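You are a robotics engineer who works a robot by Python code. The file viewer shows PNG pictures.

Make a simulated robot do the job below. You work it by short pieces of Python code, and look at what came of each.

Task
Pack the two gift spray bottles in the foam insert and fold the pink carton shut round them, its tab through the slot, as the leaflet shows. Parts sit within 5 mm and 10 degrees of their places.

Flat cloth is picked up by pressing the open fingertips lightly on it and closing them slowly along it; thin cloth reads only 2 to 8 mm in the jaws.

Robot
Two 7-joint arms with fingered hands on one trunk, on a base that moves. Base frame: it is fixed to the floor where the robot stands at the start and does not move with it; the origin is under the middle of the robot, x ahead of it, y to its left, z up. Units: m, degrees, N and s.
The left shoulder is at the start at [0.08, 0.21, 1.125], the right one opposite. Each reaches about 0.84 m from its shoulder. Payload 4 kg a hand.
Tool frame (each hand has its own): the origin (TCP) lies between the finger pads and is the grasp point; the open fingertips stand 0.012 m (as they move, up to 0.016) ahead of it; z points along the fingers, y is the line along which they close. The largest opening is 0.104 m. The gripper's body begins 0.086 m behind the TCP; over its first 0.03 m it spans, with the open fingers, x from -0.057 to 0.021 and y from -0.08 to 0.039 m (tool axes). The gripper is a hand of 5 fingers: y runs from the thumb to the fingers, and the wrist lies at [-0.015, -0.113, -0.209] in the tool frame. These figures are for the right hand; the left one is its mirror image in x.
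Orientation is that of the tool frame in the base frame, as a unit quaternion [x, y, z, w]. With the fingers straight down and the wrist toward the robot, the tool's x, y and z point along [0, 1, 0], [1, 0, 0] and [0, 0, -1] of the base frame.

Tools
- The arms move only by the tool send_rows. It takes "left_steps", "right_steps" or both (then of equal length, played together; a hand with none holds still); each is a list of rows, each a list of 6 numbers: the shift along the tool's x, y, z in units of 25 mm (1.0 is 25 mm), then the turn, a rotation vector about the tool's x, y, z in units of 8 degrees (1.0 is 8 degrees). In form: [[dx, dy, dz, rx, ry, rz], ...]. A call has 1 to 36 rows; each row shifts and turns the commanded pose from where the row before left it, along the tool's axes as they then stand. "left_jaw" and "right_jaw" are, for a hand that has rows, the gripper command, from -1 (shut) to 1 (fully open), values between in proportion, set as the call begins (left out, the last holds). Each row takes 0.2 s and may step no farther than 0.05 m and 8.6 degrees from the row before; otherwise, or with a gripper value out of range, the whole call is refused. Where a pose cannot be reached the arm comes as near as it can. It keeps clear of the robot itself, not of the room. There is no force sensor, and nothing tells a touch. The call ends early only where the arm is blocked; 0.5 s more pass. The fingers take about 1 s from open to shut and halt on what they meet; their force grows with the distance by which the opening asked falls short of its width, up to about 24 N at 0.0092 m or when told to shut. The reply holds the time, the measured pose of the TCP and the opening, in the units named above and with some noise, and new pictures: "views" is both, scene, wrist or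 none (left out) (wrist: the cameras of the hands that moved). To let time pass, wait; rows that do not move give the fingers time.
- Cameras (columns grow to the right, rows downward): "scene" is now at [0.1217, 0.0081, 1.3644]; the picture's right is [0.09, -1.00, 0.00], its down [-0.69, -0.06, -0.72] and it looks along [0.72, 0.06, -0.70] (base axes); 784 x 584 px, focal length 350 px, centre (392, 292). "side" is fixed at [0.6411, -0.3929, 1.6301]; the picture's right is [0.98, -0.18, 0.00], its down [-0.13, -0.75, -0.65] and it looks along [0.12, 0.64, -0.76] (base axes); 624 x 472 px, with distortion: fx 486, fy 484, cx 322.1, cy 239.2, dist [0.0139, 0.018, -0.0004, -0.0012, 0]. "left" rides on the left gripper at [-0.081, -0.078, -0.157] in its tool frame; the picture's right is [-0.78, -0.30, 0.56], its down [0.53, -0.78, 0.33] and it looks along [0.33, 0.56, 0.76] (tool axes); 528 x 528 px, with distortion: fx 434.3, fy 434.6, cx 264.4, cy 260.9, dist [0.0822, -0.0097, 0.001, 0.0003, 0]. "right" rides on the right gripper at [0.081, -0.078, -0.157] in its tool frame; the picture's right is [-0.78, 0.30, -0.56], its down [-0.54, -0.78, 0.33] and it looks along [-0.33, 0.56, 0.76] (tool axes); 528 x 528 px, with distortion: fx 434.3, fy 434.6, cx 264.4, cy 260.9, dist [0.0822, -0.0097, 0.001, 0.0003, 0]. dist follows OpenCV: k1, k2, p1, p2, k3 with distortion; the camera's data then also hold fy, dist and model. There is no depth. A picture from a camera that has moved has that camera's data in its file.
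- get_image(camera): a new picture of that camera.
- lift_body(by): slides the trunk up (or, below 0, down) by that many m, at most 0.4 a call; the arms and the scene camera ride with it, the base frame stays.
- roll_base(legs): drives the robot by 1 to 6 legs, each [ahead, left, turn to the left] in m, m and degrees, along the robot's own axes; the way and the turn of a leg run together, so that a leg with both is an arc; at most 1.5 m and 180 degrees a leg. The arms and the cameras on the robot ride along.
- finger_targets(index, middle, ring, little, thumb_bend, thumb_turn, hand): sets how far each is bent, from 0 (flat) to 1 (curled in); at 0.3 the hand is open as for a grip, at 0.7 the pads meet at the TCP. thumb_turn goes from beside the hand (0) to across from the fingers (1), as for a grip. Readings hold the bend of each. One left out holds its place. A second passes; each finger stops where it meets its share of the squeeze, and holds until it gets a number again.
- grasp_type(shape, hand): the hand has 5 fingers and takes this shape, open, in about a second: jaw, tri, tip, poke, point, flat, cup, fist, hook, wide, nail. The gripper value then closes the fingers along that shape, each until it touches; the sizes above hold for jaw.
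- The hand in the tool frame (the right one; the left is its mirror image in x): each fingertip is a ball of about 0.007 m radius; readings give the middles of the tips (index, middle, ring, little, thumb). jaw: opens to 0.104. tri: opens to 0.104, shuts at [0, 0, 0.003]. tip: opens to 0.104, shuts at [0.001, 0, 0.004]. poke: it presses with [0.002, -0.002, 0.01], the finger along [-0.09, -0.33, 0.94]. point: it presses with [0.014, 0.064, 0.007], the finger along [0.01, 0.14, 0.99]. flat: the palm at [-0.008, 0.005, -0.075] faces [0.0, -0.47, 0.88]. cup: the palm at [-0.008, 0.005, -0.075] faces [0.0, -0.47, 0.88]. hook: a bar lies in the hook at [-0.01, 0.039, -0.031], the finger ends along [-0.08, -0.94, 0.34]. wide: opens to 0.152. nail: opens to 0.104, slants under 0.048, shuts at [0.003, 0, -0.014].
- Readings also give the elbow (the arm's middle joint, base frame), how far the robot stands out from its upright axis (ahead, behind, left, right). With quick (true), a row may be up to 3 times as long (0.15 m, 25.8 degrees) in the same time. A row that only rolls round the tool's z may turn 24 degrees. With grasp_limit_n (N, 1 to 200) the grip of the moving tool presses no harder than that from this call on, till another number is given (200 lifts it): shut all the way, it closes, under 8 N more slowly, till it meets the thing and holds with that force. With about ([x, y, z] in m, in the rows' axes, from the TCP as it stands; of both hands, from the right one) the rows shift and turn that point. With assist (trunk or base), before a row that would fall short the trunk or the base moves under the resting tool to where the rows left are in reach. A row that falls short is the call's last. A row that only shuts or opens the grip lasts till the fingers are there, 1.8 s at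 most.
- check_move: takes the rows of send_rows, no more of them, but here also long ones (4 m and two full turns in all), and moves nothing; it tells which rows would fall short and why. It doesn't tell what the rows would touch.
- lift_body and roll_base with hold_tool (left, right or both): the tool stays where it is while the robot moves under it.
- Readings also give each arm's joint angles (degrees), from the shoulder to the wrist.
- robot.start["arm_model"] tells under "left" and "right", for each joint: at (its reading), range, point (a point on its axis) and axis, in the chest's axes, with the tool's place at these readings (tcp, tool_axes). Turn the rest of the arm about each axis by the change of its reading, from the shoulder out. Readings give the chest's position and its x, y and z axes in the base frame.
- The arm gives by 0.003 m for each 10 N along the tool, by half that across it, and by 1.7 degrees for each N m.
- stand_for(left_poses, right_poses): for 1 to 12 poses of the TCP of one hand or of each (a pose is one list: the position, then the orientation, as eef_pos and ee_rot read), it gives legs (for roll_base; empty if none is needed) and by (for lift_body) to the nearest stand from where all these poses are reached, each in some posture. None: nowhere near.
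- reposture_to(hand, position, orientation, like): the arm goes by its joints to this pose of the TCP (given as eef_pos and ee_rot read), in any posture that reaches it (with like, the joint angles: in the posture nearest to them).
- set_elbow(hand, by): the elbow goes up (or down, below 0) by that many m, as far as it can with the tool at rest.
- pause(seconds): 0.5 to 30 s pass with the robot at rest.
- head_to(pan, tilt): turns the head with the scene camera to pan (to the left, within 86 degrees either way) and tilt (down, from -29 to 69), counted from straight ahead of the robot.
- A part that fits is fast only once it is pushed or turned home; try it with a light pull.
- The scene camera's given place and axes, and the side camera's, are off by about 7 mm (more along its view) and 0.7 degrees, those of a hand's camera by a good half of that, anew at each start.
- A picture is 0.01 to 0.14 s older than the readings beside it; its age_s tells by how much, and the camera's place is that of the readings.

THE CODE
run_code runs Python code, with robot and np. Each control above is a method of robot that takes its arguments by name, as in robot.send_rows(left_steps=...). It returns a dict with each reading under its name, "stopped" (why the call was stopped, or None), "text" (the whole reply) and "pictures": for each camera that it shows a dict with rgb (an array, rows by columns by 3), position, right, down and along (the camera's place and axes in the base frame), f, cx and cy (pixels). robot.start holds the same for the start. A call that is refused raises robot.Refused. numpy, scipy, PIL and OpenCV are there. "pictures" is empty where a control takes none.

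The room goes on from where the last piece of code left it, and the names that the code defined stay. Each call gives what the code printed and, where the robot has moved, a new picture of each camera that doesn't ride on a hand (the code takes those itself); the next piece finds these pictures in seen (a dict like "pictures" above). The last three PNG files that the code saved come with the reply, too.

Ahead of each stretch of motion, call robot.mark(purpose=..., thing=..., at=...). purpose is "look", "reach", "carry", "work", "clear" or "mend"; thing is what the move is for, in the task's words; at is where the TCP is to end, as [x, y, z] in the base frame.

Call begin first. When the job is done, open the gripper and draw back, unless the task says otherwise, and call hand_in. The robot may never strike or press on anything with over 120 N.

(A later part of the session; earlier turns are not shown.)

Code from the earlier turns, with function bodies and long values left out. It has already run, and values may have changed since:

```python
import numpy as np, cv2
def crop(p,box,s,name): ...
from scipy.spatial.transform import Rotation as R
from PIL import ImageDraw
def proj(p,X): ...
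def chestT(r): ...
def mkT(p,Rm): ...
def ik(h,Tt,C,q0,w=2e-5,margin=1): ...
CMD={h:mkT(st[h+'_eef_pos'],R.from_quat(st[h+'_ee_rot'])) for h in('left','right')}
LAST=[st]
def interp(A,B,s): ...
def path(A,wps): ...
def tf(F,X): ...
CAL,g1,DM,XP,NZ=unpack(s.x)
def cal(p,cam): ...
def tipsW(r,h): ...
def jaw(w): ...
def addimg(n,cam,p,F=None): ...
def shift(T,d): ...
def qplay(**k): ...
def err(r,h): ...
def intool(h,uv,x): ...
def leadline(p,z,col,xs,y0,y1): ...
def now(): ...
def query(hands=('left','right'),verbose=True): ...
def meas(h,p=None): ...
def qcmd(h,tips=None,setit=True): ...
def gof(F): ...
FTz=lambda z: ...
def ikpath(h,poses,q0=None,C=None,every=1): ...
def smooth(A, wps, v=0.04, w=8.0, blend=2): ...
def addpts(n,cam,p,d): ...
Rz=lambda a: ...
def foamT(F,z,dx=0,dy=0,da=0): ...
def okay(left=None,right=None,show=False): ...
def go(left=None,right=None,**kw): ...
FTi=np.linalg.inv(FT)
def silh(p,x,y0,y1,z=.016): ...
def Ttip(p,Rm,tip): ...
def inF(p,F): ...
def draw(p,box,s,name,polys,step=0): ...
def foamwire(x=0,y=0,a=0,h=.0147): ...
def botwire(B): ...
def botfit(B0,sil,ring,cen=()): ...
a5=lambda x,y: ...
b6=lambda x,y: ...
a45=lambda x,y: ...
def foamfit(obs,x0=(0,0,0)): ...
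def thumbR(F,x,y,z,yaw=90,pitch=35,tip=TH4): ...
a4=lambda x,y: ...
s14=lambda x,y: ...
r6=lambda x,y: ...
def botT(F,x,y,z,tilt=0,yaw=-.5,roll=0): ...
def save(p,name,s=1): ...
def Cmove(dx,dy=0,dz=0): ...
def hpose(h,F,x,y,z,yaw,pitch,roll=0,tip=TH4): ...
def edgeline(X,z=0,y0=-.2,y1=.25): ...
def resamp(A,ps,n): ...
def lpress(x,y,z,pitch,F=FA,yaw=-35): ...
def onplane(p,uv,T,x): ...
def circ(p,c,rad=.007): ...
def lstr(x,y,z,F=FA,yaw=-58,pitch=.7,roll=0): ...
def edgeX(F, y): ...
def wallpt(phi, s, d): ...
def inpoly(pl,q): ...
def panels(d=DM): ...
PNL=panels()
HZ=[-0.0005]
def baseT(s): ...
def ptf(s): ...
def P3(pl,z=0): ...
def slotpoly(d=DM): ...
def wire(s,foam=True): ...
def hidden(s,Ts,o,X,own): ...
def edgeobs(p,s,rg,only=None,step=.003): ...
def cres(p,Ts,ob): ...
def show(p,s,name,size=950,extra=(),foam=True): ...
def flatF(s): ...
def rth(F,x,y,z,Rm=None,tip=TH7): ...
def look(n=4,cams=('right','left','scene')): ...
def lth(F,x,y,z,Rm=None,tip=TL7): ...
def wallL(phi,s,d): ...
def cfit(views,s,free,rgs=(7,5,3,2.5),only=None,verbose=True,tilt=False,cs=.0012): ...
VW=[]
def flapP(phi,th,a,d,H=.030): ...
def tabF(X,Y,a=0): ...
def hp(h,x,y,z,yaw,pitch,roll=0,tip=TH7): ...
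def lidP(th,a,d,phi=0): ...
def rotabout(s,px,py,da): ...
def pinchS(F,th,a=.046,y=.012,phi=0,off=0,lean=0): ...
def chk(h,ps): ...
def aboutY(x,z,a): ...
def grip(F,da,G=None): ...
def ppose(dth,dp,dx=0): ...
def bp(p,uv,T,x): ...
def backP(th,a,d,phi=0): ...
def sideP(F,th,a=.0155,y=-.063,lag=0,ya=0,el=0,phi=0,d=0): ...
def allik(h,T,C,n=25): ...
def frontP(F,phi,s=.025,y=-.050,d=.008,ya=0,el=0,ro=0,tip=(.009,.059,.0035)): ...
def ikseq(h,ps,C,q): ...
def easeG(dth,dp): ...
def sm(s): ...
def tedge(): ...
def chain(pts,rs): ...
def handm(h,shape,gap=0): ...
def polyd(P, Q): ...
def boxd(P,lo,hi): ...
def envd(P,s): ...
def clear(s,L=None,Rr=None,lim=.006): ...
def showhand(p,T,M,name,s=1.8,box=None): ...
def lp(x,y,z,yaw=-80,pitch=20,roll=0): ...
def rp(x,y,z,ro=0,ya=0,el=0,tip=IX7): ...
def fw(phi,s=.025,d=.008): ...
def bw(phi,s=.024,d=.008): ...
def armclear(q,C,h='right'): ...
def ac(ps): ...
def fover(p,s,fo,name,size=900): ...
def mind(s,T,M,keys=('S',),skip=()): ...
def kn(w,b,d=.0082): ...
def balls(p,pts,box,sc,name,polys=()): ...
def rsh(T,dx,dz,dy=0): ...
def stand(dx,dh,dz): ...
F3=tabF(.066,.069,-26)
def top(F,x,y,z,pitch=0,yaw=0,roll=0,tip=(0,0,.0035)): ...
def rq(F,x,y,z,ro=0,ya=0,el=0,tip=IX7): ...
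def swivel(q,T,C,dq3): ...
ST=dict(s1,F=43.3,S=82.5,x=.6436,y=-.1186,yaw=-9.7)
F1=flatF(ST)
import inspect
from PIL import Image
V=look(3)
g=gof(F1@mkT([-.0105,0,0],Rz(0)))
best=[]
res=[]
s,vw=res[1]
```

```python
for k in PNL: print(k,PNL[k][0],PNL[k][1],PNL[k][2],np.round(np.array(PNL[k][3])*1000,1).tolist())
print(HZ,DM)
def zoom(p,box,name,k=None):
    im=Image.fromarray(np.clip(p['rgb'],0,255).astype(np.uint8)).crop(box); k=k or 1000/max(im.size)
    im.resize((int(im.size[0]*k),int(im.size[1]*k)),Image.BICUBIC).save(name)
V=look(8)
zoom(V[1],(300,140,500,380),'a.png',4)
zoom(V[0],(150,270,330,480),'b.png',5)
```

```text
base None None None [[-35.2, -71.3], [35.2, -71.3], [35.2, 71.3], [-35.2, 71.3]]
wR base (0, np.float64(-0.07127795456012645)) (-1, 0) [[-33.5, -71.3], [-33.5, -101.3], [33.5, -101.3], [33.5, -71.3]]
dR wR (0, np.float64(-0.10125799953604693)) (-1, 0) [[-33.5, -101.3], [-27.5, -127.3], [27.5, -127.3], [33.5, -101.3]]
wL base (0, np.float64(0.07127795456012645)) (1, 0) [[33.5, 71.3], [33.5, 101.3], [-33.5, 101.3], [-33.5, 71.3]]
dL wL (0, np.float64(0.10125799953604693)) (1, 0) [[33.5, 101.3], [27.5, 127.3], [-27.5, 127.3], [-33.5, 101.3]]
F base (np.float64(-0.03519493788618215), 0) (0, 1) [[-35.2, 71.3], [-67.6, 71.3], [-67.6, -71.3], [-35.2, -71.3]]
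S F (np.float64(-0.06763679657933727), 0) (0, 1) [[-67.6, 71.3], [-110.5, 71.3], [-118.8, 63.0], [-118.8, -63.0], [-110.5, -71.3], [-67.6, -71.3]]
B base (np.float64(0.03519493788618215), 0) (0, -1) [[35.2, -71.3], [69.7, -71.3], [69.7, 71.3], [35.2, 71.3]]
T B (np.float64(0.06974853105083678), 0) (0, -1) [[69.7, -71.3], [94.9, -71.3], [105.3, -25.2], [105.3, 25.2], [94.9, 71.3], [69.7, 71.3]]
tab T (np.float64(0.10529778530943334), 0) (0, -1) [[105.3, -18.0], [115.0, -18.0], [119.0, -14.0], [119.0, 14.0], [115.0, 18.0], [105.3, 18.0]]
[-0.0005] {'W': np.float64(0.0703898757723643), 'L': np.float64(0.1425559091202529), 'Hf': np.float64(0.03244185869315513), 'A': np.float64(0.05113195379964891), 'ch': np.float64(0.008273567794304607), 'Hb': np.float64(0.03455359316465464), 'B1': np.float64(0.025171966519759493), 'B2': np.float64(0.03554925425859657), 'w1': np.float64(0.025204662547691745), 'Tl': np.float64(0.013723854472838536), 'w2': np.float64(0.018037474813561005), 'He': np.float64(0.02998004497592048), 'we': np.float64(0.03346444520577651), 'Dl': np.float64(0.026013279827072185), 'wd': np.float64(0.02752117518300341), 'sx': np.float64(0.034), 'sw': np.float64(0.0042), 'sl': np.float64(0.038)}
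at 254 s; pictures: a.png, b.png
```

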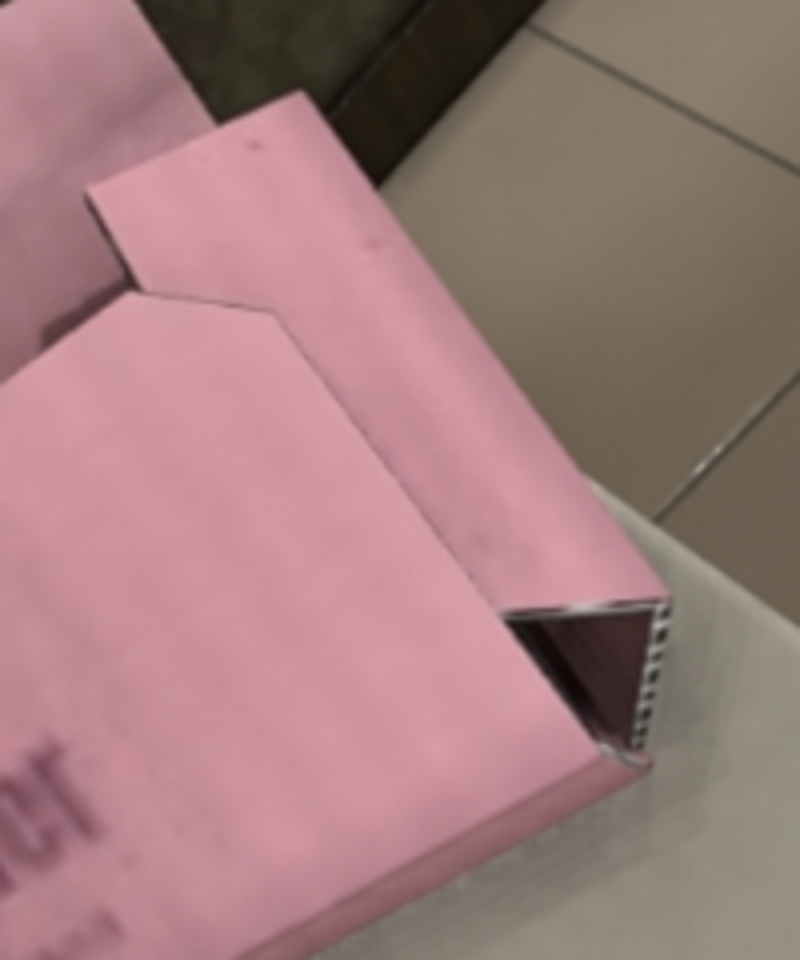

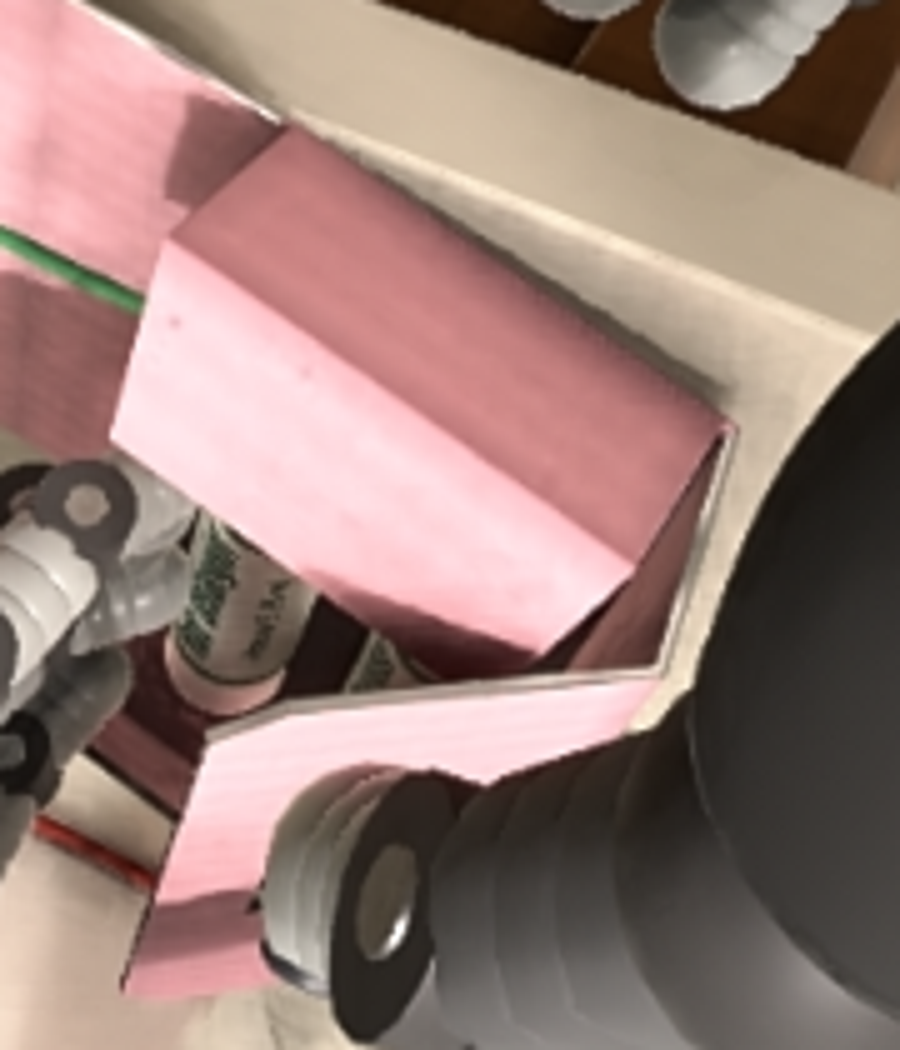

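```python
Fc=flatF(dict(ST,x=.6366,y=-.1163,yaw=-8.6)); print((FTi@Fc)[:3,3],(FTi@F3)[:3,3])
rel=np.linalg.inv(Fc)@CMD['left']
def untilt(a):  # about the back hinge, in the carton frame
    return mkT([.0352,0,0],R.from_euler('y',-a,degrees=True))@mkT([-.0352,0,0],R.identity())
N=10; ps=[]
for i in range(1,N+1):
    s=i/N; u=s*s*(3-2*s); Fi=interp(Fc,F3,u)
    ps.append(shift(Fi@untilt(2.5*np.clip((s-.6)/.4,0,1))@rel,[0,0,.001*np.sin(np.pi*s)]))
robot.mark(purpose='carry',thing='pink carton (to the table corner for folding the back)',at=[float(v) for v in ps[-1][:3,3]])
r=go(left=ps)
print((tf(np.linalg.inv(F3),tipsW(r,'left'))*1000).round(1))
V=look(3)
g=gof(F3)
s=dict(ST,x=g[0],y=g[1],yaw=np.degrees(g[3]),F=78,S=65,wR=68.5,dR=75,z=.762,ry=1,B=2.5)
s=cfit(V[:2],s,'x y yaw wR dR F S B z ry',rgs=(7,5,4,3,2.5)); print(g)
show(VW[0],s,'a.png',foam=False,extra=tedge());show(VW[1],s,'b.png',foam=False,extra=tedge())
```

```text
[0.0776 0.0762 0.001 ] [0.066 0.069 0.001]
left pos [ 0.6142 -0.1263  0.7872] err mm [-0.6  0.1  1.6] deg 0.5 gap 0.0591 q [-21.5, 82.3, -117.1, 79.6, 44.1, -62.2, 100.0]
right pos [ 0.6004 -0.2589  0.8129] err mm [-0.8 -0.3  0.8] deg 0.1 gap 0.0697 q [90.3, 2.0, -25.1, 94.8, 55.0, -109.0, 69.3]
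[[ 26.1 -11.6  23.1]
 [ 28.6   6.3  22.6]
 [ 23.7  20.8  27.3]
 [ 24.   36.9  38.8]
 [-48.1  -5.7  24. ]]
x=0.6242 y=-0.1234 yaw=-16.4(0.1) wR=69.6(0.3) dR=72.2(1.0) F=78.2(0.3) S=58.7(0.4) B=4.6(0.5) z=0.7628 ry=2.6(0.3) [(170, 0.34), (185, 0.23)] cam off [[-1.1, 0.3, -0.1], [1.2, -0.3, 0.1]]
[ 0.6261 -0.125   0.7604 -0.3168]
at 257 s; pictures: scene, side, a.png, b.png
```

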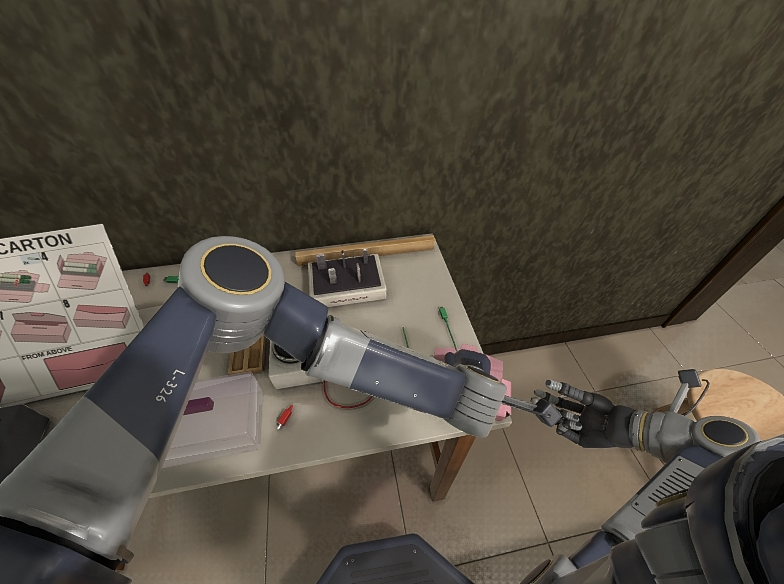

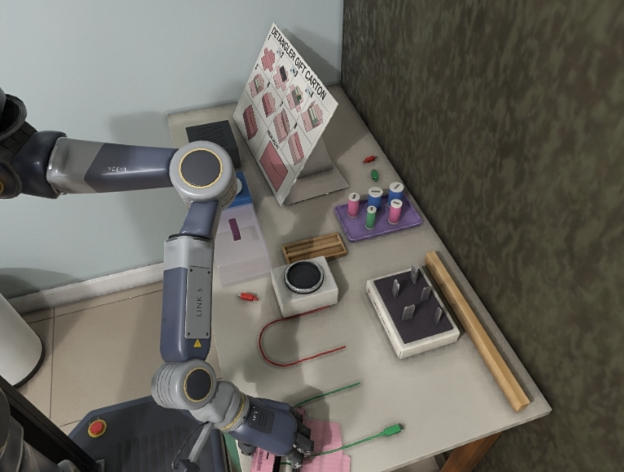

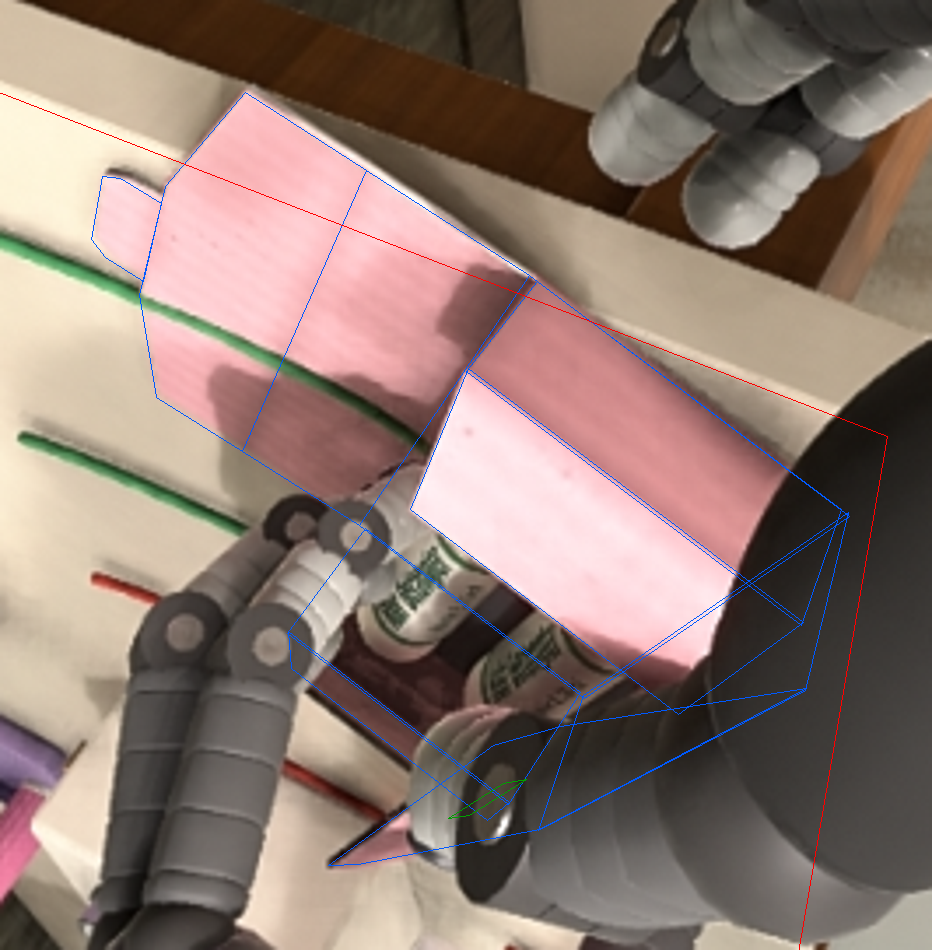

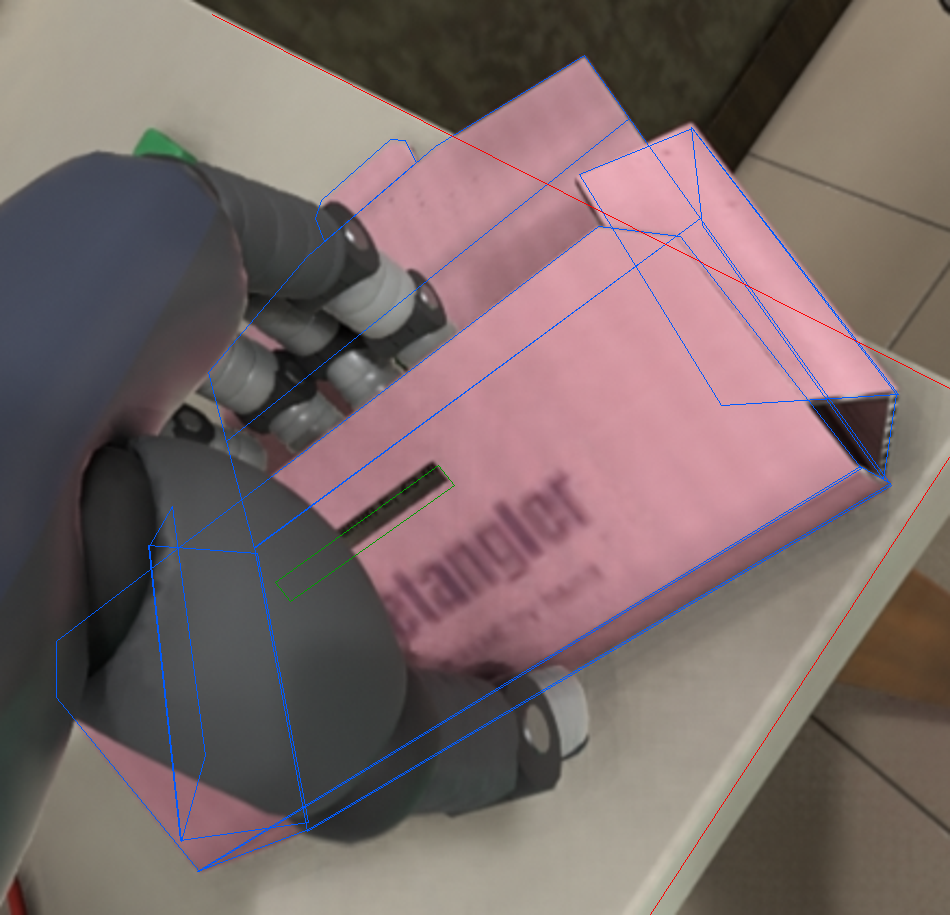

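```python
S2=dict(s)
S4=dict(S2,z=.7604,ry=0,rx=0,B=1.5,F=60,S=83,wL=74,dL=74); F4=flatF(S4); F4i=np.linalg.inv(F4); print((FTi@F4)[:3,3])
MR0=handm('right','tri',0); MR3=handm('right','tri',.03); ML2=handm('left','jaw',.018); ML9=handm('left','jaw',.095)
C1=chestT(LAST[0]); qR=np.array(LAST[0]['right_joint angles']); qL=np.array(LAST[0]['left_joint angles'])
def st(phi,th,tab=0,s=None): return dict(s or S4,B=phi,T=th,tab=tab)
print('pinch')
for a in(.0165,.018):
  for phi,th,lag in((0,0,0),(25,22,10),(55,22,10),(62,22,10),(45,70,10),(30,100,10),(20,120,10),(15,120,10),(10,120,10)):
    T=sideP(F4,th,a=a,y=-.061,lag=lag,phi=phi); q,e,an=ik('right',T,C1,qR)
    print(a,phi,th,clear(st(phi,th),None,(T,MR0),lim=.004),'| e %.1f'%(e*1000),q.round(0),round(armclear(q,C1),3))
def tabP(phi,th,tb,a=.0105,d=.0078):
    x,z=backP(th,DM['B2'],0,phi); al=np.radians(phi+th+tb)
    return x+a*np.cos(al)+d*np.sin(al),z-.0005+a*np.sin(al)-d*np.cos(al)
print('tab')
for pitch in(0,-8,-16):
  for tb in(0,40,80,120):
    x,z=tabP(17,120,tb); T=top(F4,x,0,z,pitch,tip=(0,-.0165,.0032)); q,e,an=ik('left',T,C1,qL)
    print(pitch,tb,round(x*1000,1),round(z*1000,1),clear(st(17,120,tb),(T,ML2),(sideP(F4,120,a=.0165,y=-.061,lag=10,phi=17),MR0),lim=.004).replace('Rthumb','rt').replace('Rindex','ri').replace('Rmid','rm'),'| e %.1f'%(e*1000),q.round(0))
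```

```text
[0.0644 0.0708 0.001 ]
pinch
0.0165 0 0 Rindex-T:-0.3 Rmid-T:-0.3 Rthumb-T:-0.3 Rmid-B:2.5 | e 0.0 [ 65.  22. -31.  65.  63. -98.  77.] 0.169
0.0165 25 22 Rindex-T:-2.0 Rthumb-T:-0.4 Rmid-T:1.2 | e 0.0 [ 80.   4. -32.  77.  74. -82.  20.] 0.144
0.0165 55 22 Rindex-T:-2.0 Rthumb-T:-0.4 Rmid-T:1.2 | e 0.0 [ 85.  -0. -31.  73.  89. -85. -15.] 0.149
0.0165 62 22 Rindex-T:-2.0 Rthumb-T:-0.4 Rmid-T:1.2 | e 0.0 [ 85.  -0. -31.  70.  93. -87. -23.] 0.148
0.0165 45 70 Rthumb-dR:-5.8 Rthumb-wR:-5.8 Rindex-T:-2.0 Rthumb-T:-0.4 Rmid-T:1.2 | e 0.0 [ 65.  10. -19.  48. 113. -97. -62.] 0.145
0.0165 30 100 Rindex-T:-2.0 Rthumb-T:-0.4 Rthumb-wR:-0.4 Rmid-T:1.2 Rthumb-B:3.2 | e 0.0 [  51.   18.   -4.   31.  112. -108.  -81.] 0.172
0.0165 20 120 Rthumb-B:-2.5 Rindex-T:-2.0 Rthumb-T:-0.4 Rmid-T:1.2 Rthumb-wR:3.4 | e 0.2 [  54.   27.  -28.   14.  130. -114.  -99.] 0.2
0.0165 15 120 Rthumb-B:-2.5 Rindex-T:-2.0 Rthumb-T:-0.4 Rmid-T:1.2 | e 0.1 [  47.   24.    4.   19.  106. -114.  -91.] 0.197
0.0165 10 120 Rthumb-B:-2.5 Rindex-T:-2.0 Rthumb-T:-0.4 Rmid-T:1.2 | e 0.0 [  49.   21.    1.   23.  109. -110.  -85.] 0.186
0.018 0 0 Rindex-T:-0.3 Rmid-T:-0.3 Rthumb-T:-0.3 Rmid-B:3.5 | e 0.0 [ 64.  22. -31.  65.  63. -98.  77.] 0.17
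0.018 25 22 Rindex-T:-1.9 Rthumb-T:-0.4 Rmid-T:1.2 | e 0.0 [ 80.   4. -32.  77.  74. -82.  20.] 0.144
0.018 55 22 Rindex-T:-1.9 Rthumb-T:-0.4 Rmid-T:1.2 | e 0.0 [ 85.  -0. -31.  73.  89. -85. -15.] 0.149
0.018 62 22 Rindex-T:-1.9 Rthumb-T:-0.4 Rmid-T:1.2 | e 0.0 [ 85.  -0. -31.  71.  93. -87. -23.] 0.148
0.018 45 70 Rthumb-dR:-5.6 Rthumb-wR:-5.6 Rindex-T:-1.9 Rthumb-T:-0.4 Rmid-T:1.2 | e 0.0 [ 66.   9. -19.  49. 113. -97. -61.] 0.145
0.018 30 100 Rindex-T:-1.9 Rthumb-wR:-1.4 Rthumb-T:-0.4 Rmid-T:1.2 Rthumb-dR:2.6 | e 0.0 [  52.   18.   -5.   32.  113. -108.  -81.] 0.17
0.018 20 120 Rindex-T:-1.9 Rthumb-B:-1.4 Rthumb-T:-0.4 Rmid-T:1.2 Rthumb-wR:2.2 | e 0.1 [  54.   27.  -25.   15.  127. -114.  -98.] 0.197
0.018 15 120 Rindex-T:-1.9 Rthumb-B:-1.4 Rthumb-T:-0.4 Rmid-T:1.2 Rthumb-wR:3.0 | e 0.0 [  48.   23.    3.   20.  107. -114.  -90.] 0.195
0.018 10 120 Rindex-T:-1.9 Rthumb-B:-1.4 Rthumb-T:-0.4 Rmid-T:1.2 Rthumb-wR:3.8 | e 0.0 [  49.   21.   -0.   24.  109. -110.  -84.] 0.184
tab
0 0 39.9 46.7 rt-B:-2.5 ri-T:-2.0 rt-T:-0.4 Lthumb-tab:-0.0 rm-T:1.2 rt-wR:3.9 | e 0.0 [ -22.   84. -113.   67.   52.  -58.   88.]
0 40 32.2 42.2 rt-B:-2.5 ri-T:-2.0 rt-T:-0.4 Lthumb-tab:-0.0 rm-T:1.2 rt-wR:3.9 | e 0.0 [ -22.   83. -114.   68.   51.  -58.   90.]
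0 80 29.2 33.8 rt-B:-2.5 ri-T:-2.0 rt-T:-0.4 Lthumb-tab:0.0 rm-T:1.2 rt-wR:3.9 | e 0.0 [ -22.   82. -115.   68.   50.  -58.   91.]
0 120 32.3 25.4 rt-B:-2.5 ri-T:-2.0 rt-T:-0.4 Lthumb-tab:-0.0 Lthumb-botR:0.7 rm-T:1.2 Lindex-T:1.5 Lmid-T:1.5 Lthumb-foam:3.5 rt-wR:3.9 | e 0.0 [ -23.   81. -115.   67.   50.  -57.   91.]
-8 0 39.9 46.7 rt-B:-2.5 ri-T:-2.0 rt-T:-0.4 Lthumb-tab:-0.0 rm-T:1.2 rt-wR:3.9 | e 0.0 [ -23.   82. -108.   60.   62.  -60.   75.]
-8 40 32.2 42.2 rt-B:-2.5 ri-T:-2.0 rt-T:-0.4 Lthumb-tab:-0.0 rm-T:1.2 rt-wR:3.9 | e 0.0 [ -23.   82. -109.   62.   61.  -60.   77.]
-8 80 29.2 33.8 rt-B:-2.5 ri-T:-2.0 rt-T:-0.4 Lthumb-tab:0.0 rm-T:1.2 Lmid-T:1.9 Lindex-T:1.9 rt-wR:3.9 | e 0.0 [ -23.   81. -110.   62.   61.  -59.   78.]
-8 120 32.3 25.4 rt-B:-2.5 Lindex-T:-2.1 Lmid-T:-2.1 ri-T:-2.0 rt-T:-0.4 Lthumb-tab:-0.0 Lthumb-botR:0.7 Lring-T:1.2 rm-T:1.2 Lthumb-T:3.5 Lthumb-foam:3.5 Lindex-B:3.6 Lmid-B:3.6 rt-wR:3.9 | e 0.0 [ -23.   80. -110.   60.   60.  -58.   77.]
-16 0 39.9 46.7 rt-B:-2.5 ri-T:-2.0 rt-T:-0.4 Lthumb-tab:-0.0 rm-T:1.2 rt-wR:3.9 | e 0.0 [ -25.   80. -102.   51.   70.  -64.   62.]
-16 40 32.2 42.2 rt-B:-2.5 ri-T:-2.0 rt-T:-0.4 Lthumb-tab:-0.0 rm-T:1.2 rt-wR:3.9 | e 0.0 [ -24.   79. -102.   53.   69.  -63.   64.]
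-16 80 29.2 33.8 rt-B:-2.5 Lindex-T:-2.1 Lmid-T:-2.1 ri-T:-2.0 rt-T:-0.4 Lthumb-tab:0.0 rm-T:1.2 Lring-T:1.5 rt-wR:3.9 | e 0.0 [ -24.   79. -103.   53.   69.  -63.   65.]
-16 120 32.3 25.4 Lindex-T:-6.1 Lmid-T:-6.1 Lring-T:-2.5 rt-B:-2.5 ri-T:-2.0 Lindex-B:-0.4 Lmid-B:-0.4 rt-T:-0.4 Lthumb-tab:-0.0 Lthumb-botR:0.7 rm-T:1.2 Lthumb-T:2.5 Lring-B:2.9 Lthumb-foam:3.5 rt-wR:3.9 | e 0.0 [ -25.   78. -103.   51.   69.  -62.   64.]
at 257 s; pictures: none, as the robot has not moved
```

```python
TL0=CMD['left']; x0=tf(F4i,TL0[:3,3])[0]; print(x0*1000)
LH=top(F4,.022,0,.105,0)
l=[TL0]*3+smooth(TL0,[(shift(TL0,[0,0,.045]),.015,6),(LH,.02,6)],blend=1)
RP=sideP(F4,0,a=.017,y=-.084)
rr=resamp(CMD['right'],smooth(CMD['right'],[(sideP(F4,0,a=.012,y=-.108,el=3),.015,6),(RP,.012,6)],blend=1),len(l))
MR4=handm('right','tri',.036)
for a,b in list(zip(l,rr))[2:]: print(clear(S4,(a,ML9),(b,MR4),lim=.006))
print(ac(rr),len(l),okay(l,rr))
```

```text
[-8.2394 -5.5679 25.236 ]
Lthumb-F:3.8 Lthumb-S:3.8






(np.float64(0.138), array([ 68.,  24., -33.,  63.,  64., -99.,  75.]), array([ 0.356, -0.268,  0.887])) 9 True
at 259 s; pictures: scene, side
```

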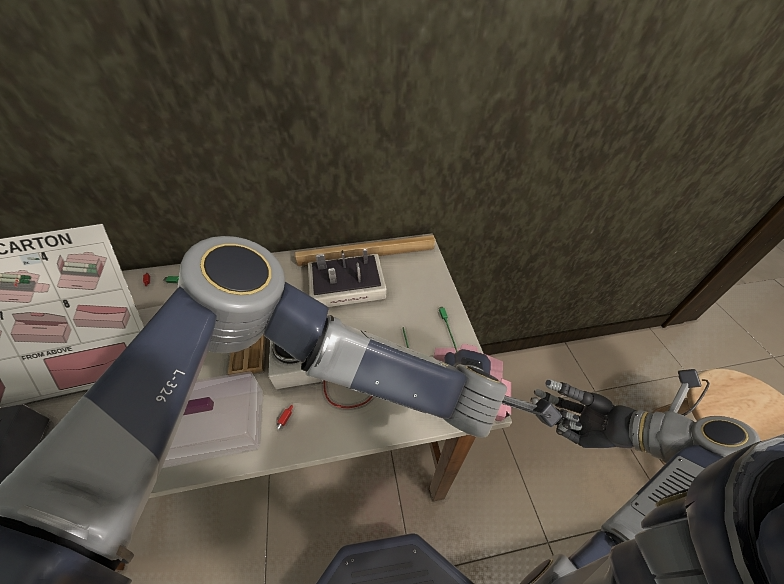

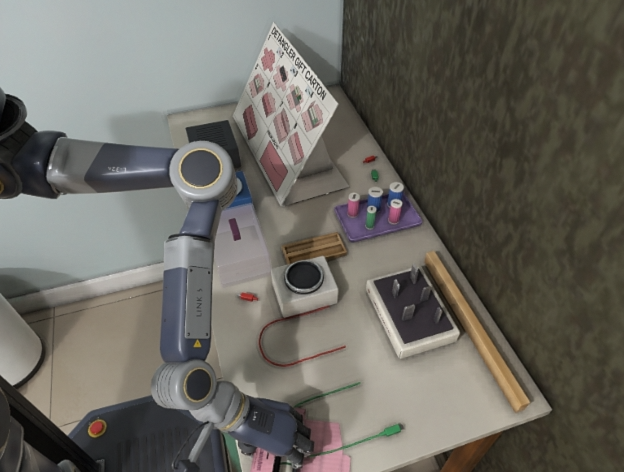

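```python
l=[TL0]+l; rr=resamp(CMD['right'],rr,len(l))
robot.mark(purpose='reach',thing='tab lid of the pink carton (left hand lets go)',at=[float(v) for v in RP[:3,3]])
r=go(l,rr,left_jaw=jaw(.102),right_jaw=jaw(.036),grasp_limit_n=200); print(r['t'],r['right_elbow'],r['chest axes'][1])
print((tf(F4i,tipsW(r,'right'))*1000).round(1).tolist())
V=look(3)
for F0,S0 in((60,83),(56,76),(64,76)):
    s=cfit(V[:2],dict(S4,F=F0,S=S0),'x y yaw wR dR F S B',rgs=(10,7,5,4,3,2.5))
    if F0==60: s1=s; VA=list(VW)
show(VA[0],s1,'a.png',foam=False,extra=tedge());show(VA[1],s1,'b.png',foam=True,extra=tedge())
```

```text
left pos [ 0.6446 -0.1284  0.8681] err mm [-0.7  1.2 -0.8] deg 0.5 gap 0.1028 q [-18.8, 91.2, -109.5, 80.5, 55.2, -66.9, 91.0]
right pos [ 0.6826 -0.2321  0.7594] err mm [-0.2 -0.3 -0.5] deg 0.5 gap 0.034 q [68.5, 24.0, -33.8, 63.9, 63.8, -99.9, 75.2]
261.5 [0.3528, -0.2668, 0.8875] [-0.0916, 0.9958, 0.0015]
[[95.9, -83.8, -26.2], [77.5, -83.5, -27.1], [61.5, -143.1, 5.9], [50.1, -149.6, 7.5], [87.0, -84.8, 25.4]]
x=0.6390 y=-0.1337 yaw=-11.6(0.1) wR=72.6(0.4) dR=64.9(0.6) F=65.8(0.6) S=39.6(1.0) B=4.1(0.2) [(176, 0.43), (130, 0.2)] cam off [[-1.4, 0.6, 0.1], [1.1, -0.4, 0.6]]
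x=0.6390 y=-0.1336 yaw=-11.6(0.1) wR=72.0(0.4) dR=65.2(0.6) F=65.2(0.6) S=40.6(0.9) B=4.0(0.2) [(177, 0.45), (129, 0.17)] cam off [[-1.4, 0.5, 0.0], [1.1, -0.2, 0.5]]
x=0.6389 y=-0.1336 yaw=-11.4(0.1) wR=69.5(0.3) dR=68.2(0.6) F=57.6(0.4) S=69.8(0.6) B=3.2(0.2) [(199, 0.6), (201, 0.13)] cam off [[-1.7, 0.1, -0.6], [1.4, 0.1, -0.6]]
at 262 s; pictures: scene, side, a.png, b.png
```

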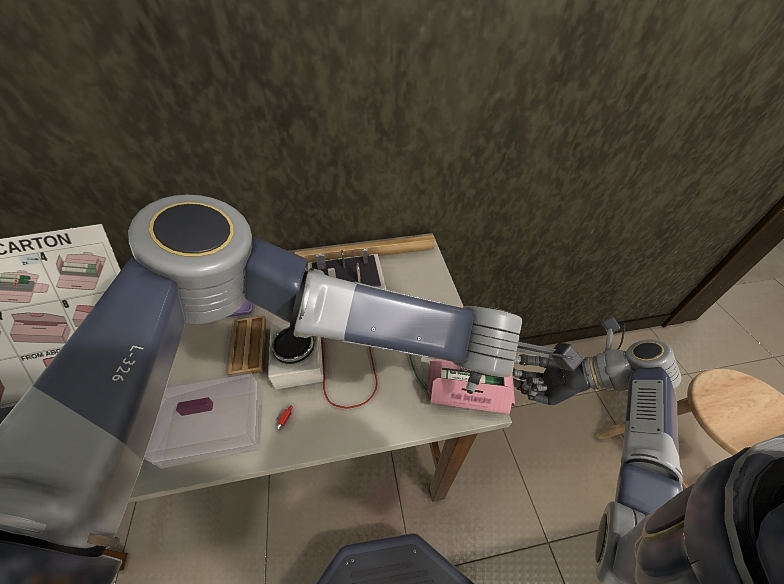

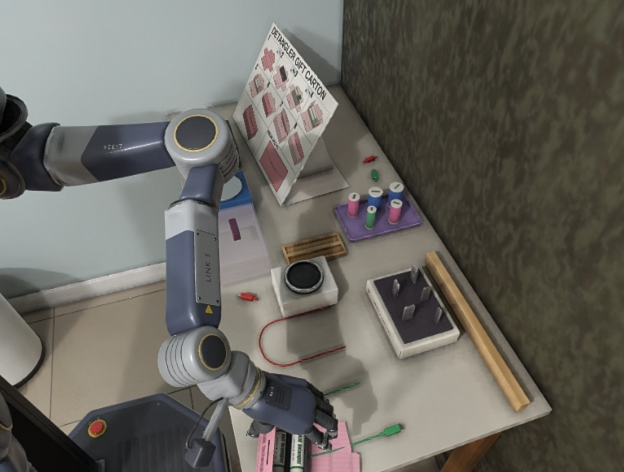

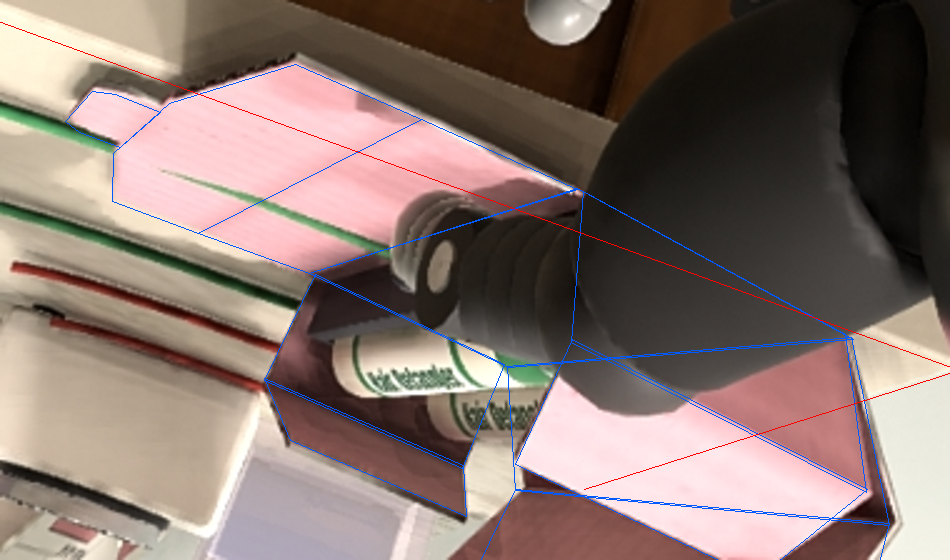

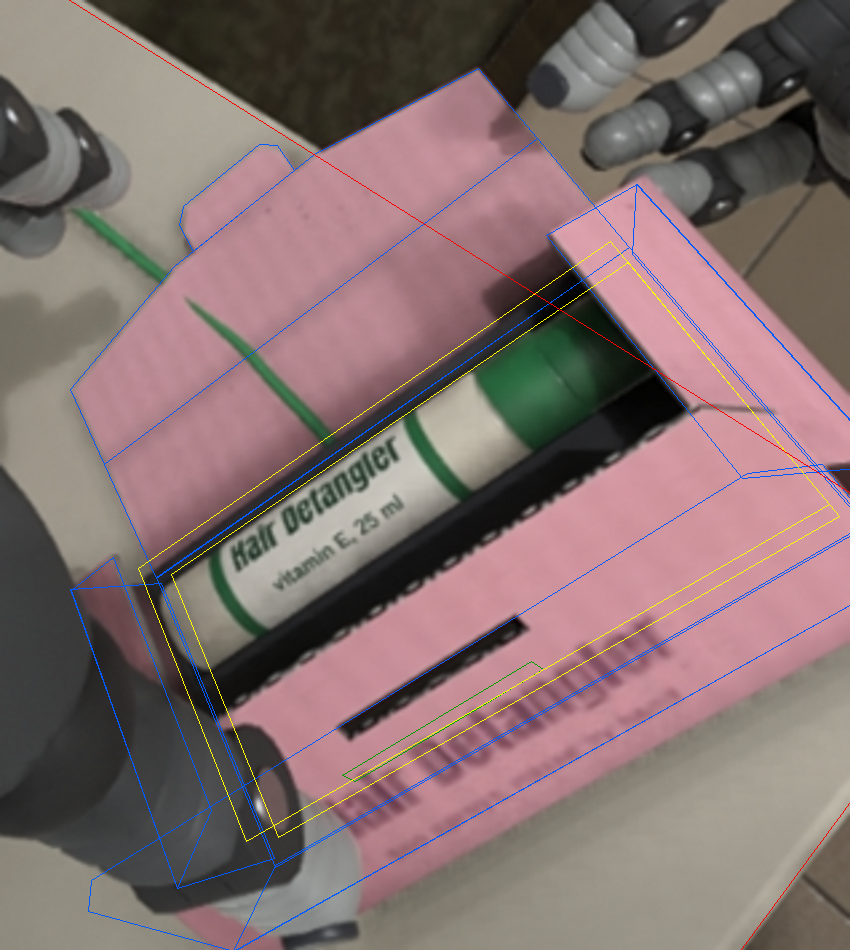

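```python
V=look(6)
s1=cfit(V,dict(s,B=2),'x y yaw wR dR wL dL F S B',rgs=(5,4,3,2.5))
print((FTi@flatF(s1))[:3,3])
show(VW[0],s1,'a.png',foam=False,extra=tedge());show(VW[1],s1,'b.png',foam=True,extra=tedge());show(VW[2],s1,'c.png',foam=False,extra=tedge())
```

```text
x=0.6392 y=-0.1332 yaw=-11.4(0.1) wR=69.3(0.3) dR=71.0(0.8) wL=74.1(0.5) dL=75.7(0.7) F=57.5(0.4) S=69.8(0.5) B=2.8(0.2) [(209, 0.54), (202, 0.13), (214, 0.26)] cam off [[-1.8, -1.5, -0.1], [1.7, 0.4, -1.1], [0.1, 1.1, 0.5]]
[0.0779 0.0591 0.001 ]
at 262 s; pictures: a.png, b.png, c.png
```

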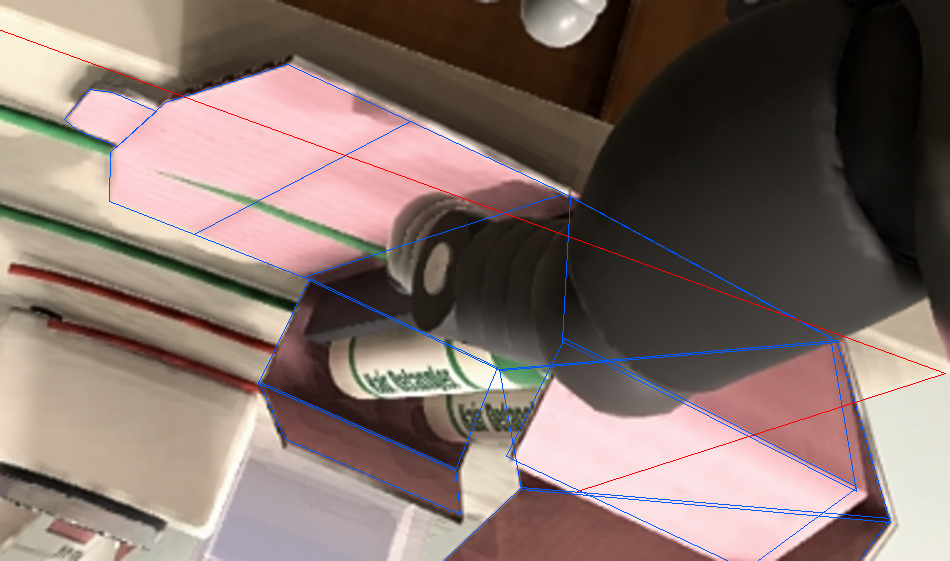

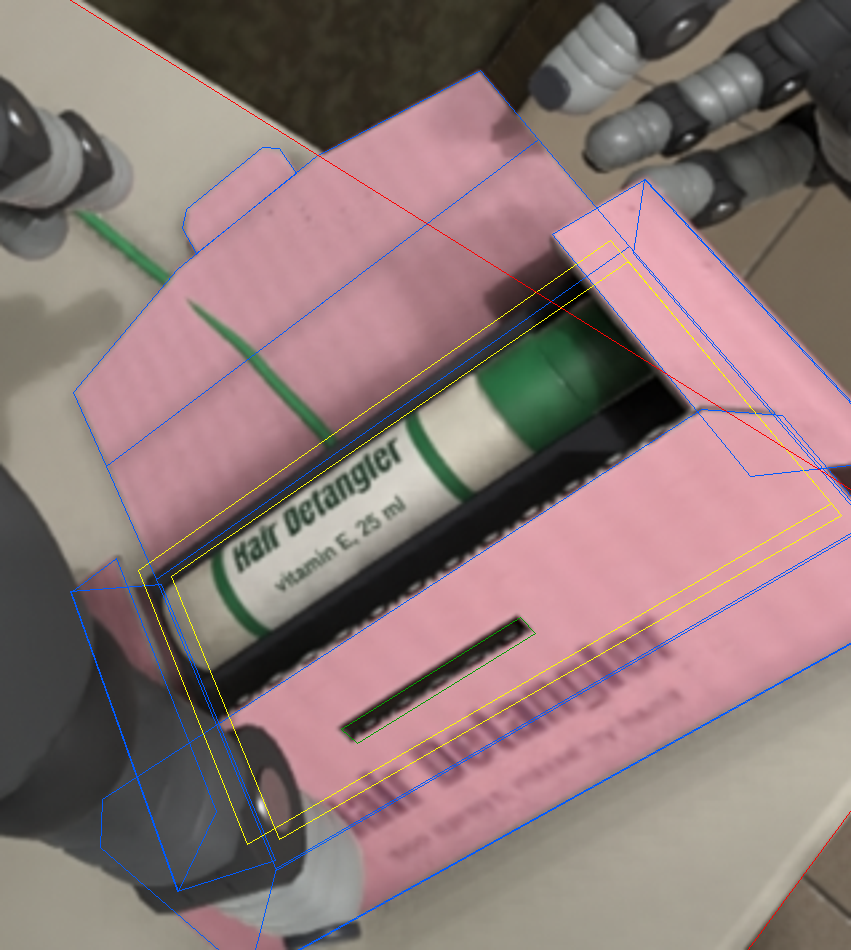

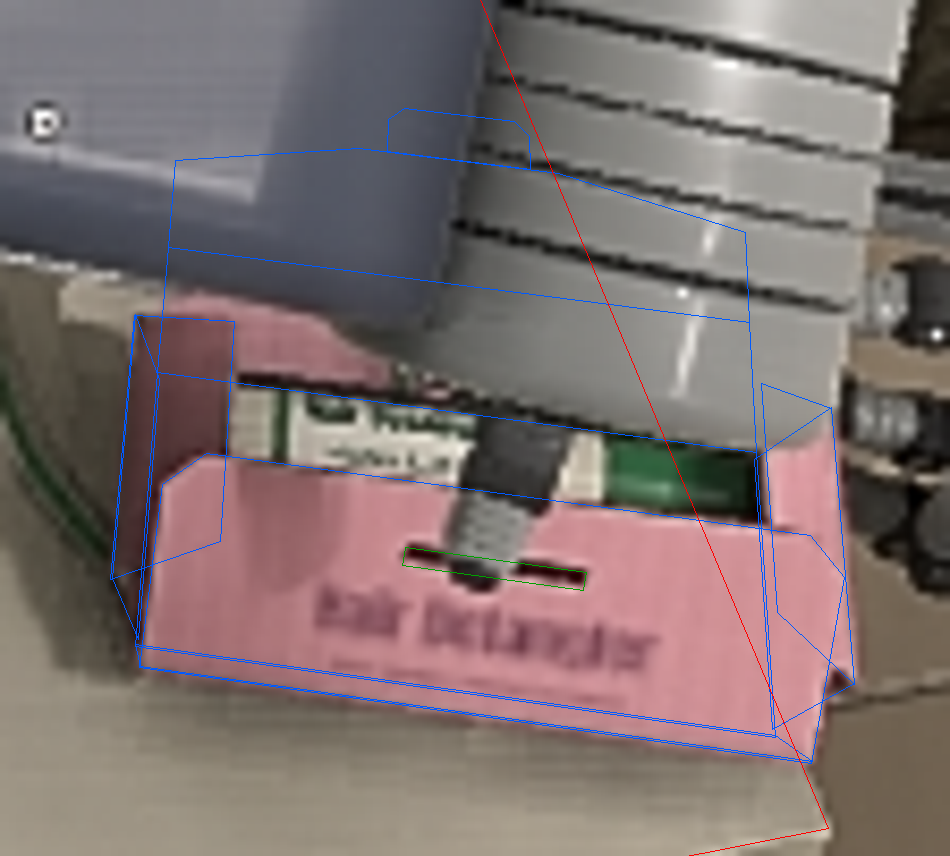

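```python
ST=dict(s1,B=1.5); F5=flatF(ST); F5i=np.linalg.inv(F5)
C1=chestT(LAST[0]); qR=np.array(LAST[0]['right_joint angles']); qL=np.array(LAST[0]['left_joint angles'])
print((tf(F5i,tipsW(LAST[0],'right'))*1000).round(1).tolist())
def rollkeys(Fa,Fb,a=.018,y=-.0625,el=0,ya=0):
    return [sideP(Fa,0,a=a,y=y,el=el,ya=ya),sideP(interp(Fa,Fb,.1),22,a=a,y=y,phi=20,lag=10,el=el,ya=ya),sideP(Fb,22,a=a,y=y,phi=54,lag=10,el=el,ya=ya),sideP(Fb,60,a=a,y=y,phi=33,lag=10,el=el,ya=ya),sideP(Fb,100,a=a,y=y,phi=22,lag=10,el=el,ya=ya),sideP(Fb,120,a=a,y=y,phi=19,lag=12,el=el,ya=ya)]
for nm,Fb in(('F5',F5),('F3',F3),('b',tabF(.066,.066,-22)),('c',tabF(.060,.066,-26))):
    for el in(0,5,-5):
        ks_=rollkeys(F5,Fb,el=el); pp=path(CMD['right'],[(T,.02,8) for T in ks_])
        Q,w=ikseq('right',pp,C1,qR); g=gof(Fb); sb=dict(ST,x=g[0],y=g[1],yaw=np.degrees(g[3]))
        print(nm,el,'err %.1f'%w,Q[-1].round(0),'q4min',Q[:,3].min().round(0),'clr %.3f'%min(armclear(q,C1) for q in Q),chk('right',pp)[:60],'|',clear(dict(sb,B=19,T=120),None,(sideP(Fb,120,a=.018,y=-.0625,phi=19,lag=12,el=el),MR0),lim=.004))
print(clear(ST,None,(rollkeys(F5,F5)[0],MR4),lim=.012)); print(clear(ST,None,(rollkeys(F5,F5)[0],MR0),lim=.012))
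```

```text
[[71.7, -85.1, -26.2], [53.4, -83.3, -27.1], [32.4, -141.3, 5.9], [20.4, -146.7, 7.5], [62.7, -85.4, 25.4]]
F5 0 err 7.0 [  52.   35.  -64.    7.  163. -114. -101.] q4min 5.0 clr 0.141 right hand would fall short: row 24 (row 24: joint 4, 6 at i | Rindex-T:-2.2 Rthumb-B:-1.1 Rthumb-T:-0.5 Rmid-T:1.5 Rthumb-wR:3.5
F5 5 err 9.4 [  52.   33.  -59.    8.  163. -114. -101.] q4min 5.0 clr 0.140 right hand would fall short: row 24 (row 24: joint 4, 6 at i | Rthumb-B:-2.3 Rindex-T:-2.2 Rthumb-T:-0.5 Rmid-T:1.5 Rthumb-wR:2.4
F5 -5 err 4.5 [  52.   37.  -68.    7.  163. -114. -102.] q4min 5.0 clr 0.145 right hand would fall short: row 24 (row 24: joint 4, 6 at i | Rindex-T:-2.3 Rthumb-T:-0.5 Rthumb-B:-0.3 Rmid-T:1.5
F3 0 err 0.0 [  55.   26.  -23.   17.  126. -114.  -99.] q4min 17.0 clr 0.141 every row is in reach | Rindex-T:-2.2 Rthumb-B:-1.1 Rthumb-T:-0.5 Rmid-T:1.5 Rthumb-wR:3.5
F3 5 err 0.8 [  58.   28.  -61.   12.  163. -114. -104.] q4min 12.0 clr 0.138 every row is in reach | Rthumb-B:-2.3 Rindex-T:-2.2 Rthumb-T:-0.5 Rmid-T:1.5 Rthumb-wR:2.4
F3 -5 err 0.0 [  56.   25.  -21.   22.  120. -112.  -96.] q4min 22.0 clr 0.142 every row is in reach | Rindex-T:-2.3 Rthumb-T:-0.5 Rthumb-B:-0.3 Rmid-T:1.5
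b 0 err 2.0 [  56.   33.  -66.   11.  163. -114. -103.] q4min 11.0 clr 0.141 every row is in reach | Rindex-T:-2.2 Rthumb-B:-1.1 Rthumb-T:-0.5 Rmid-T:1.5 Rthumb-wR:3.5
b 5 err 4.7 [  56.   30.  -62.   11.  163. -114. -102.] q4min 11.0 clr 0.140 right hand would fall short: row 24 (row 24: joint 5, 6 at i | Rthumb-B:-2.3 Rindex-T:-2.2 Rthumb-T:-0.5 Rmid-T:1.5 Rthumb-wR:2.4
b -5 err 0.1 [  55.   32.  -42.   12.  137. -114. -100.] q4min 12.0 clr 0.142 every row is in reach | Rindex-T:-2.3 Rthumb-T:-0.5 Rthumb-B:-0.3 Rmid-T:1.5
c 0 err 0.0 [  57.   26.  -28.   17.  129. -114.  -99.] q4min 17.0 clr 0.141 every row is in reach | Rindex-T:-2.2 Rthumb-B:-1.1 Rthumb-T:-0.5 Rmid-T:1.5 Rthumb-wR:3.5
c 5 err 1.0 [  60.   28.  -63.   13.  163. -114. -104.] q4min 13.0 clr 0.137 every row is in reach | Rthumb-B:-2.3 Rindex-T:-2.2 Rthumb-T:-0.5 Rmid-T:1.5 Rthumb-wR:2.4
c -5 err 0.0 [  57.   24.  -21.   23.  119. -113.  -95.] q4min 23.0 clr 0.142 every row is in reach | Rindex-T:-2.3 Rthumb-T:-0.5 Rthumb-B:-0.3 Rmid-T:1.5

Rthumb-T:-1.7 Rmid-T:0.8 Rindex-T:1.3 Rmid-B:4.2 Rthumb-B:11.4
at 262 s; pictures: scene, side
```

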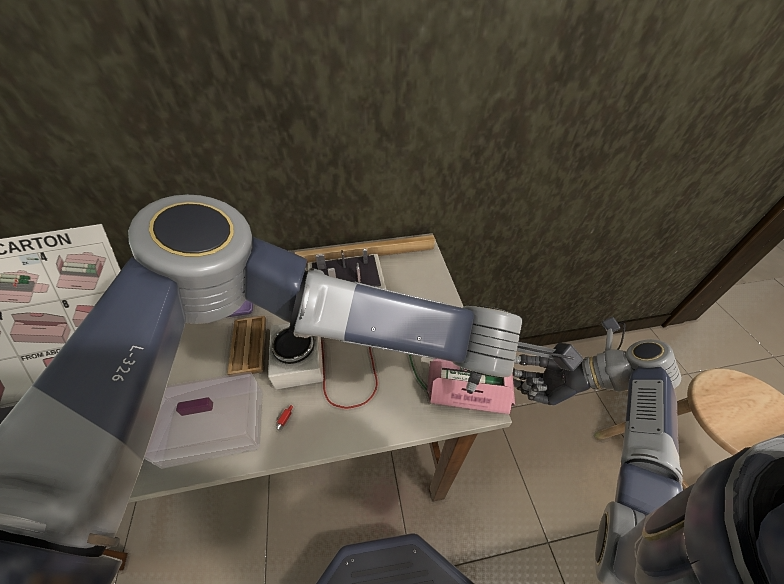

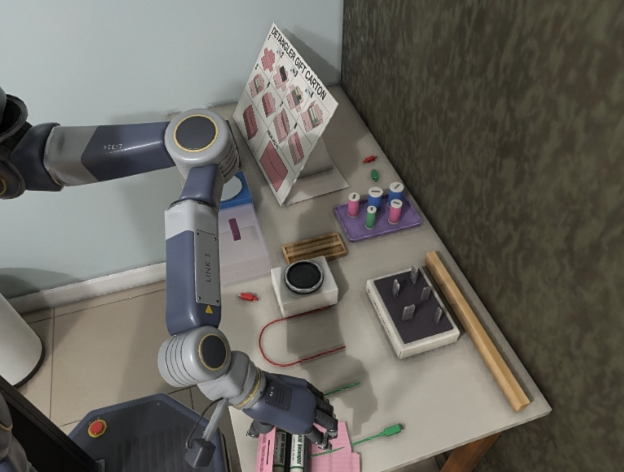

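```python
PA=dict(a=.017,y=-.0625,el=-5)
TP=sideP(F5,0,phi=.8,**PA)
rr=smooth(CMD['right'],[(sideP(F5,0,a=.016,y=-.076,el=-4,phi=.8),.012,6),(TP,.007,6)],blend=1)
print([clear(ST,(CMD['left'],ML9),(T,MR4),lim=.005) for T in rr])
robot.mark(purpose='reach',thing='tab lid of the pink carton',at=[float(v) for v in TP[:3,3]])
r=go(right=rr)
print((tf(F5i,tipsW(r,'right'))*1000).round(1).tolist())
V=look(2)
def marks(p,P,box,name,k=4,polys=()):
    im=draw(p,box,k,None,list(polys)); d=ImageDraw.Draw(im)
    for u in (proj(p,P)+.5-np.array(box[:2]))*k: d.ellipse([u[0]-3,u[1]-3,u[0]+3,u[1]+3],outline=(255,0,0))
    im.save(name)
marks(V[1],tipsW(r,'right'),(280,60,480,260),'a.png',4.5,wire(ST,False))
marks(V[0],tipsW(r,'right'),(150,150,400,400),'b.png',3.6,wire(ST,False))
```

```text
['', '', '', '', '']
left pos [ 0.6442 -0.1287  0.8683] err mm [-1.1  0.9 -0.6] deg 0.5 gap 0.1028 q [-18.8, 91.2, -109.5, 80.6, 55.1, -67.0, 91.1]
right pos [ 0.7117 -0.2151  0.7598] err mm [ 0.5 -0.1 -0.5] deg 0.3 gap 0.034 q [59.6, 30.7, -32.5, 51.0, 71.1, -98.0, 69.7]
[[96.9, -59.7, -25.2], [78.5, -59.3, -26.3], [62.0, -121.6, 1.0], [50.5, -128.1, 1.8], [87.2, -65.3, 26.0]]
at 263 s; pictures: scene, side, a.png, b.png
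```

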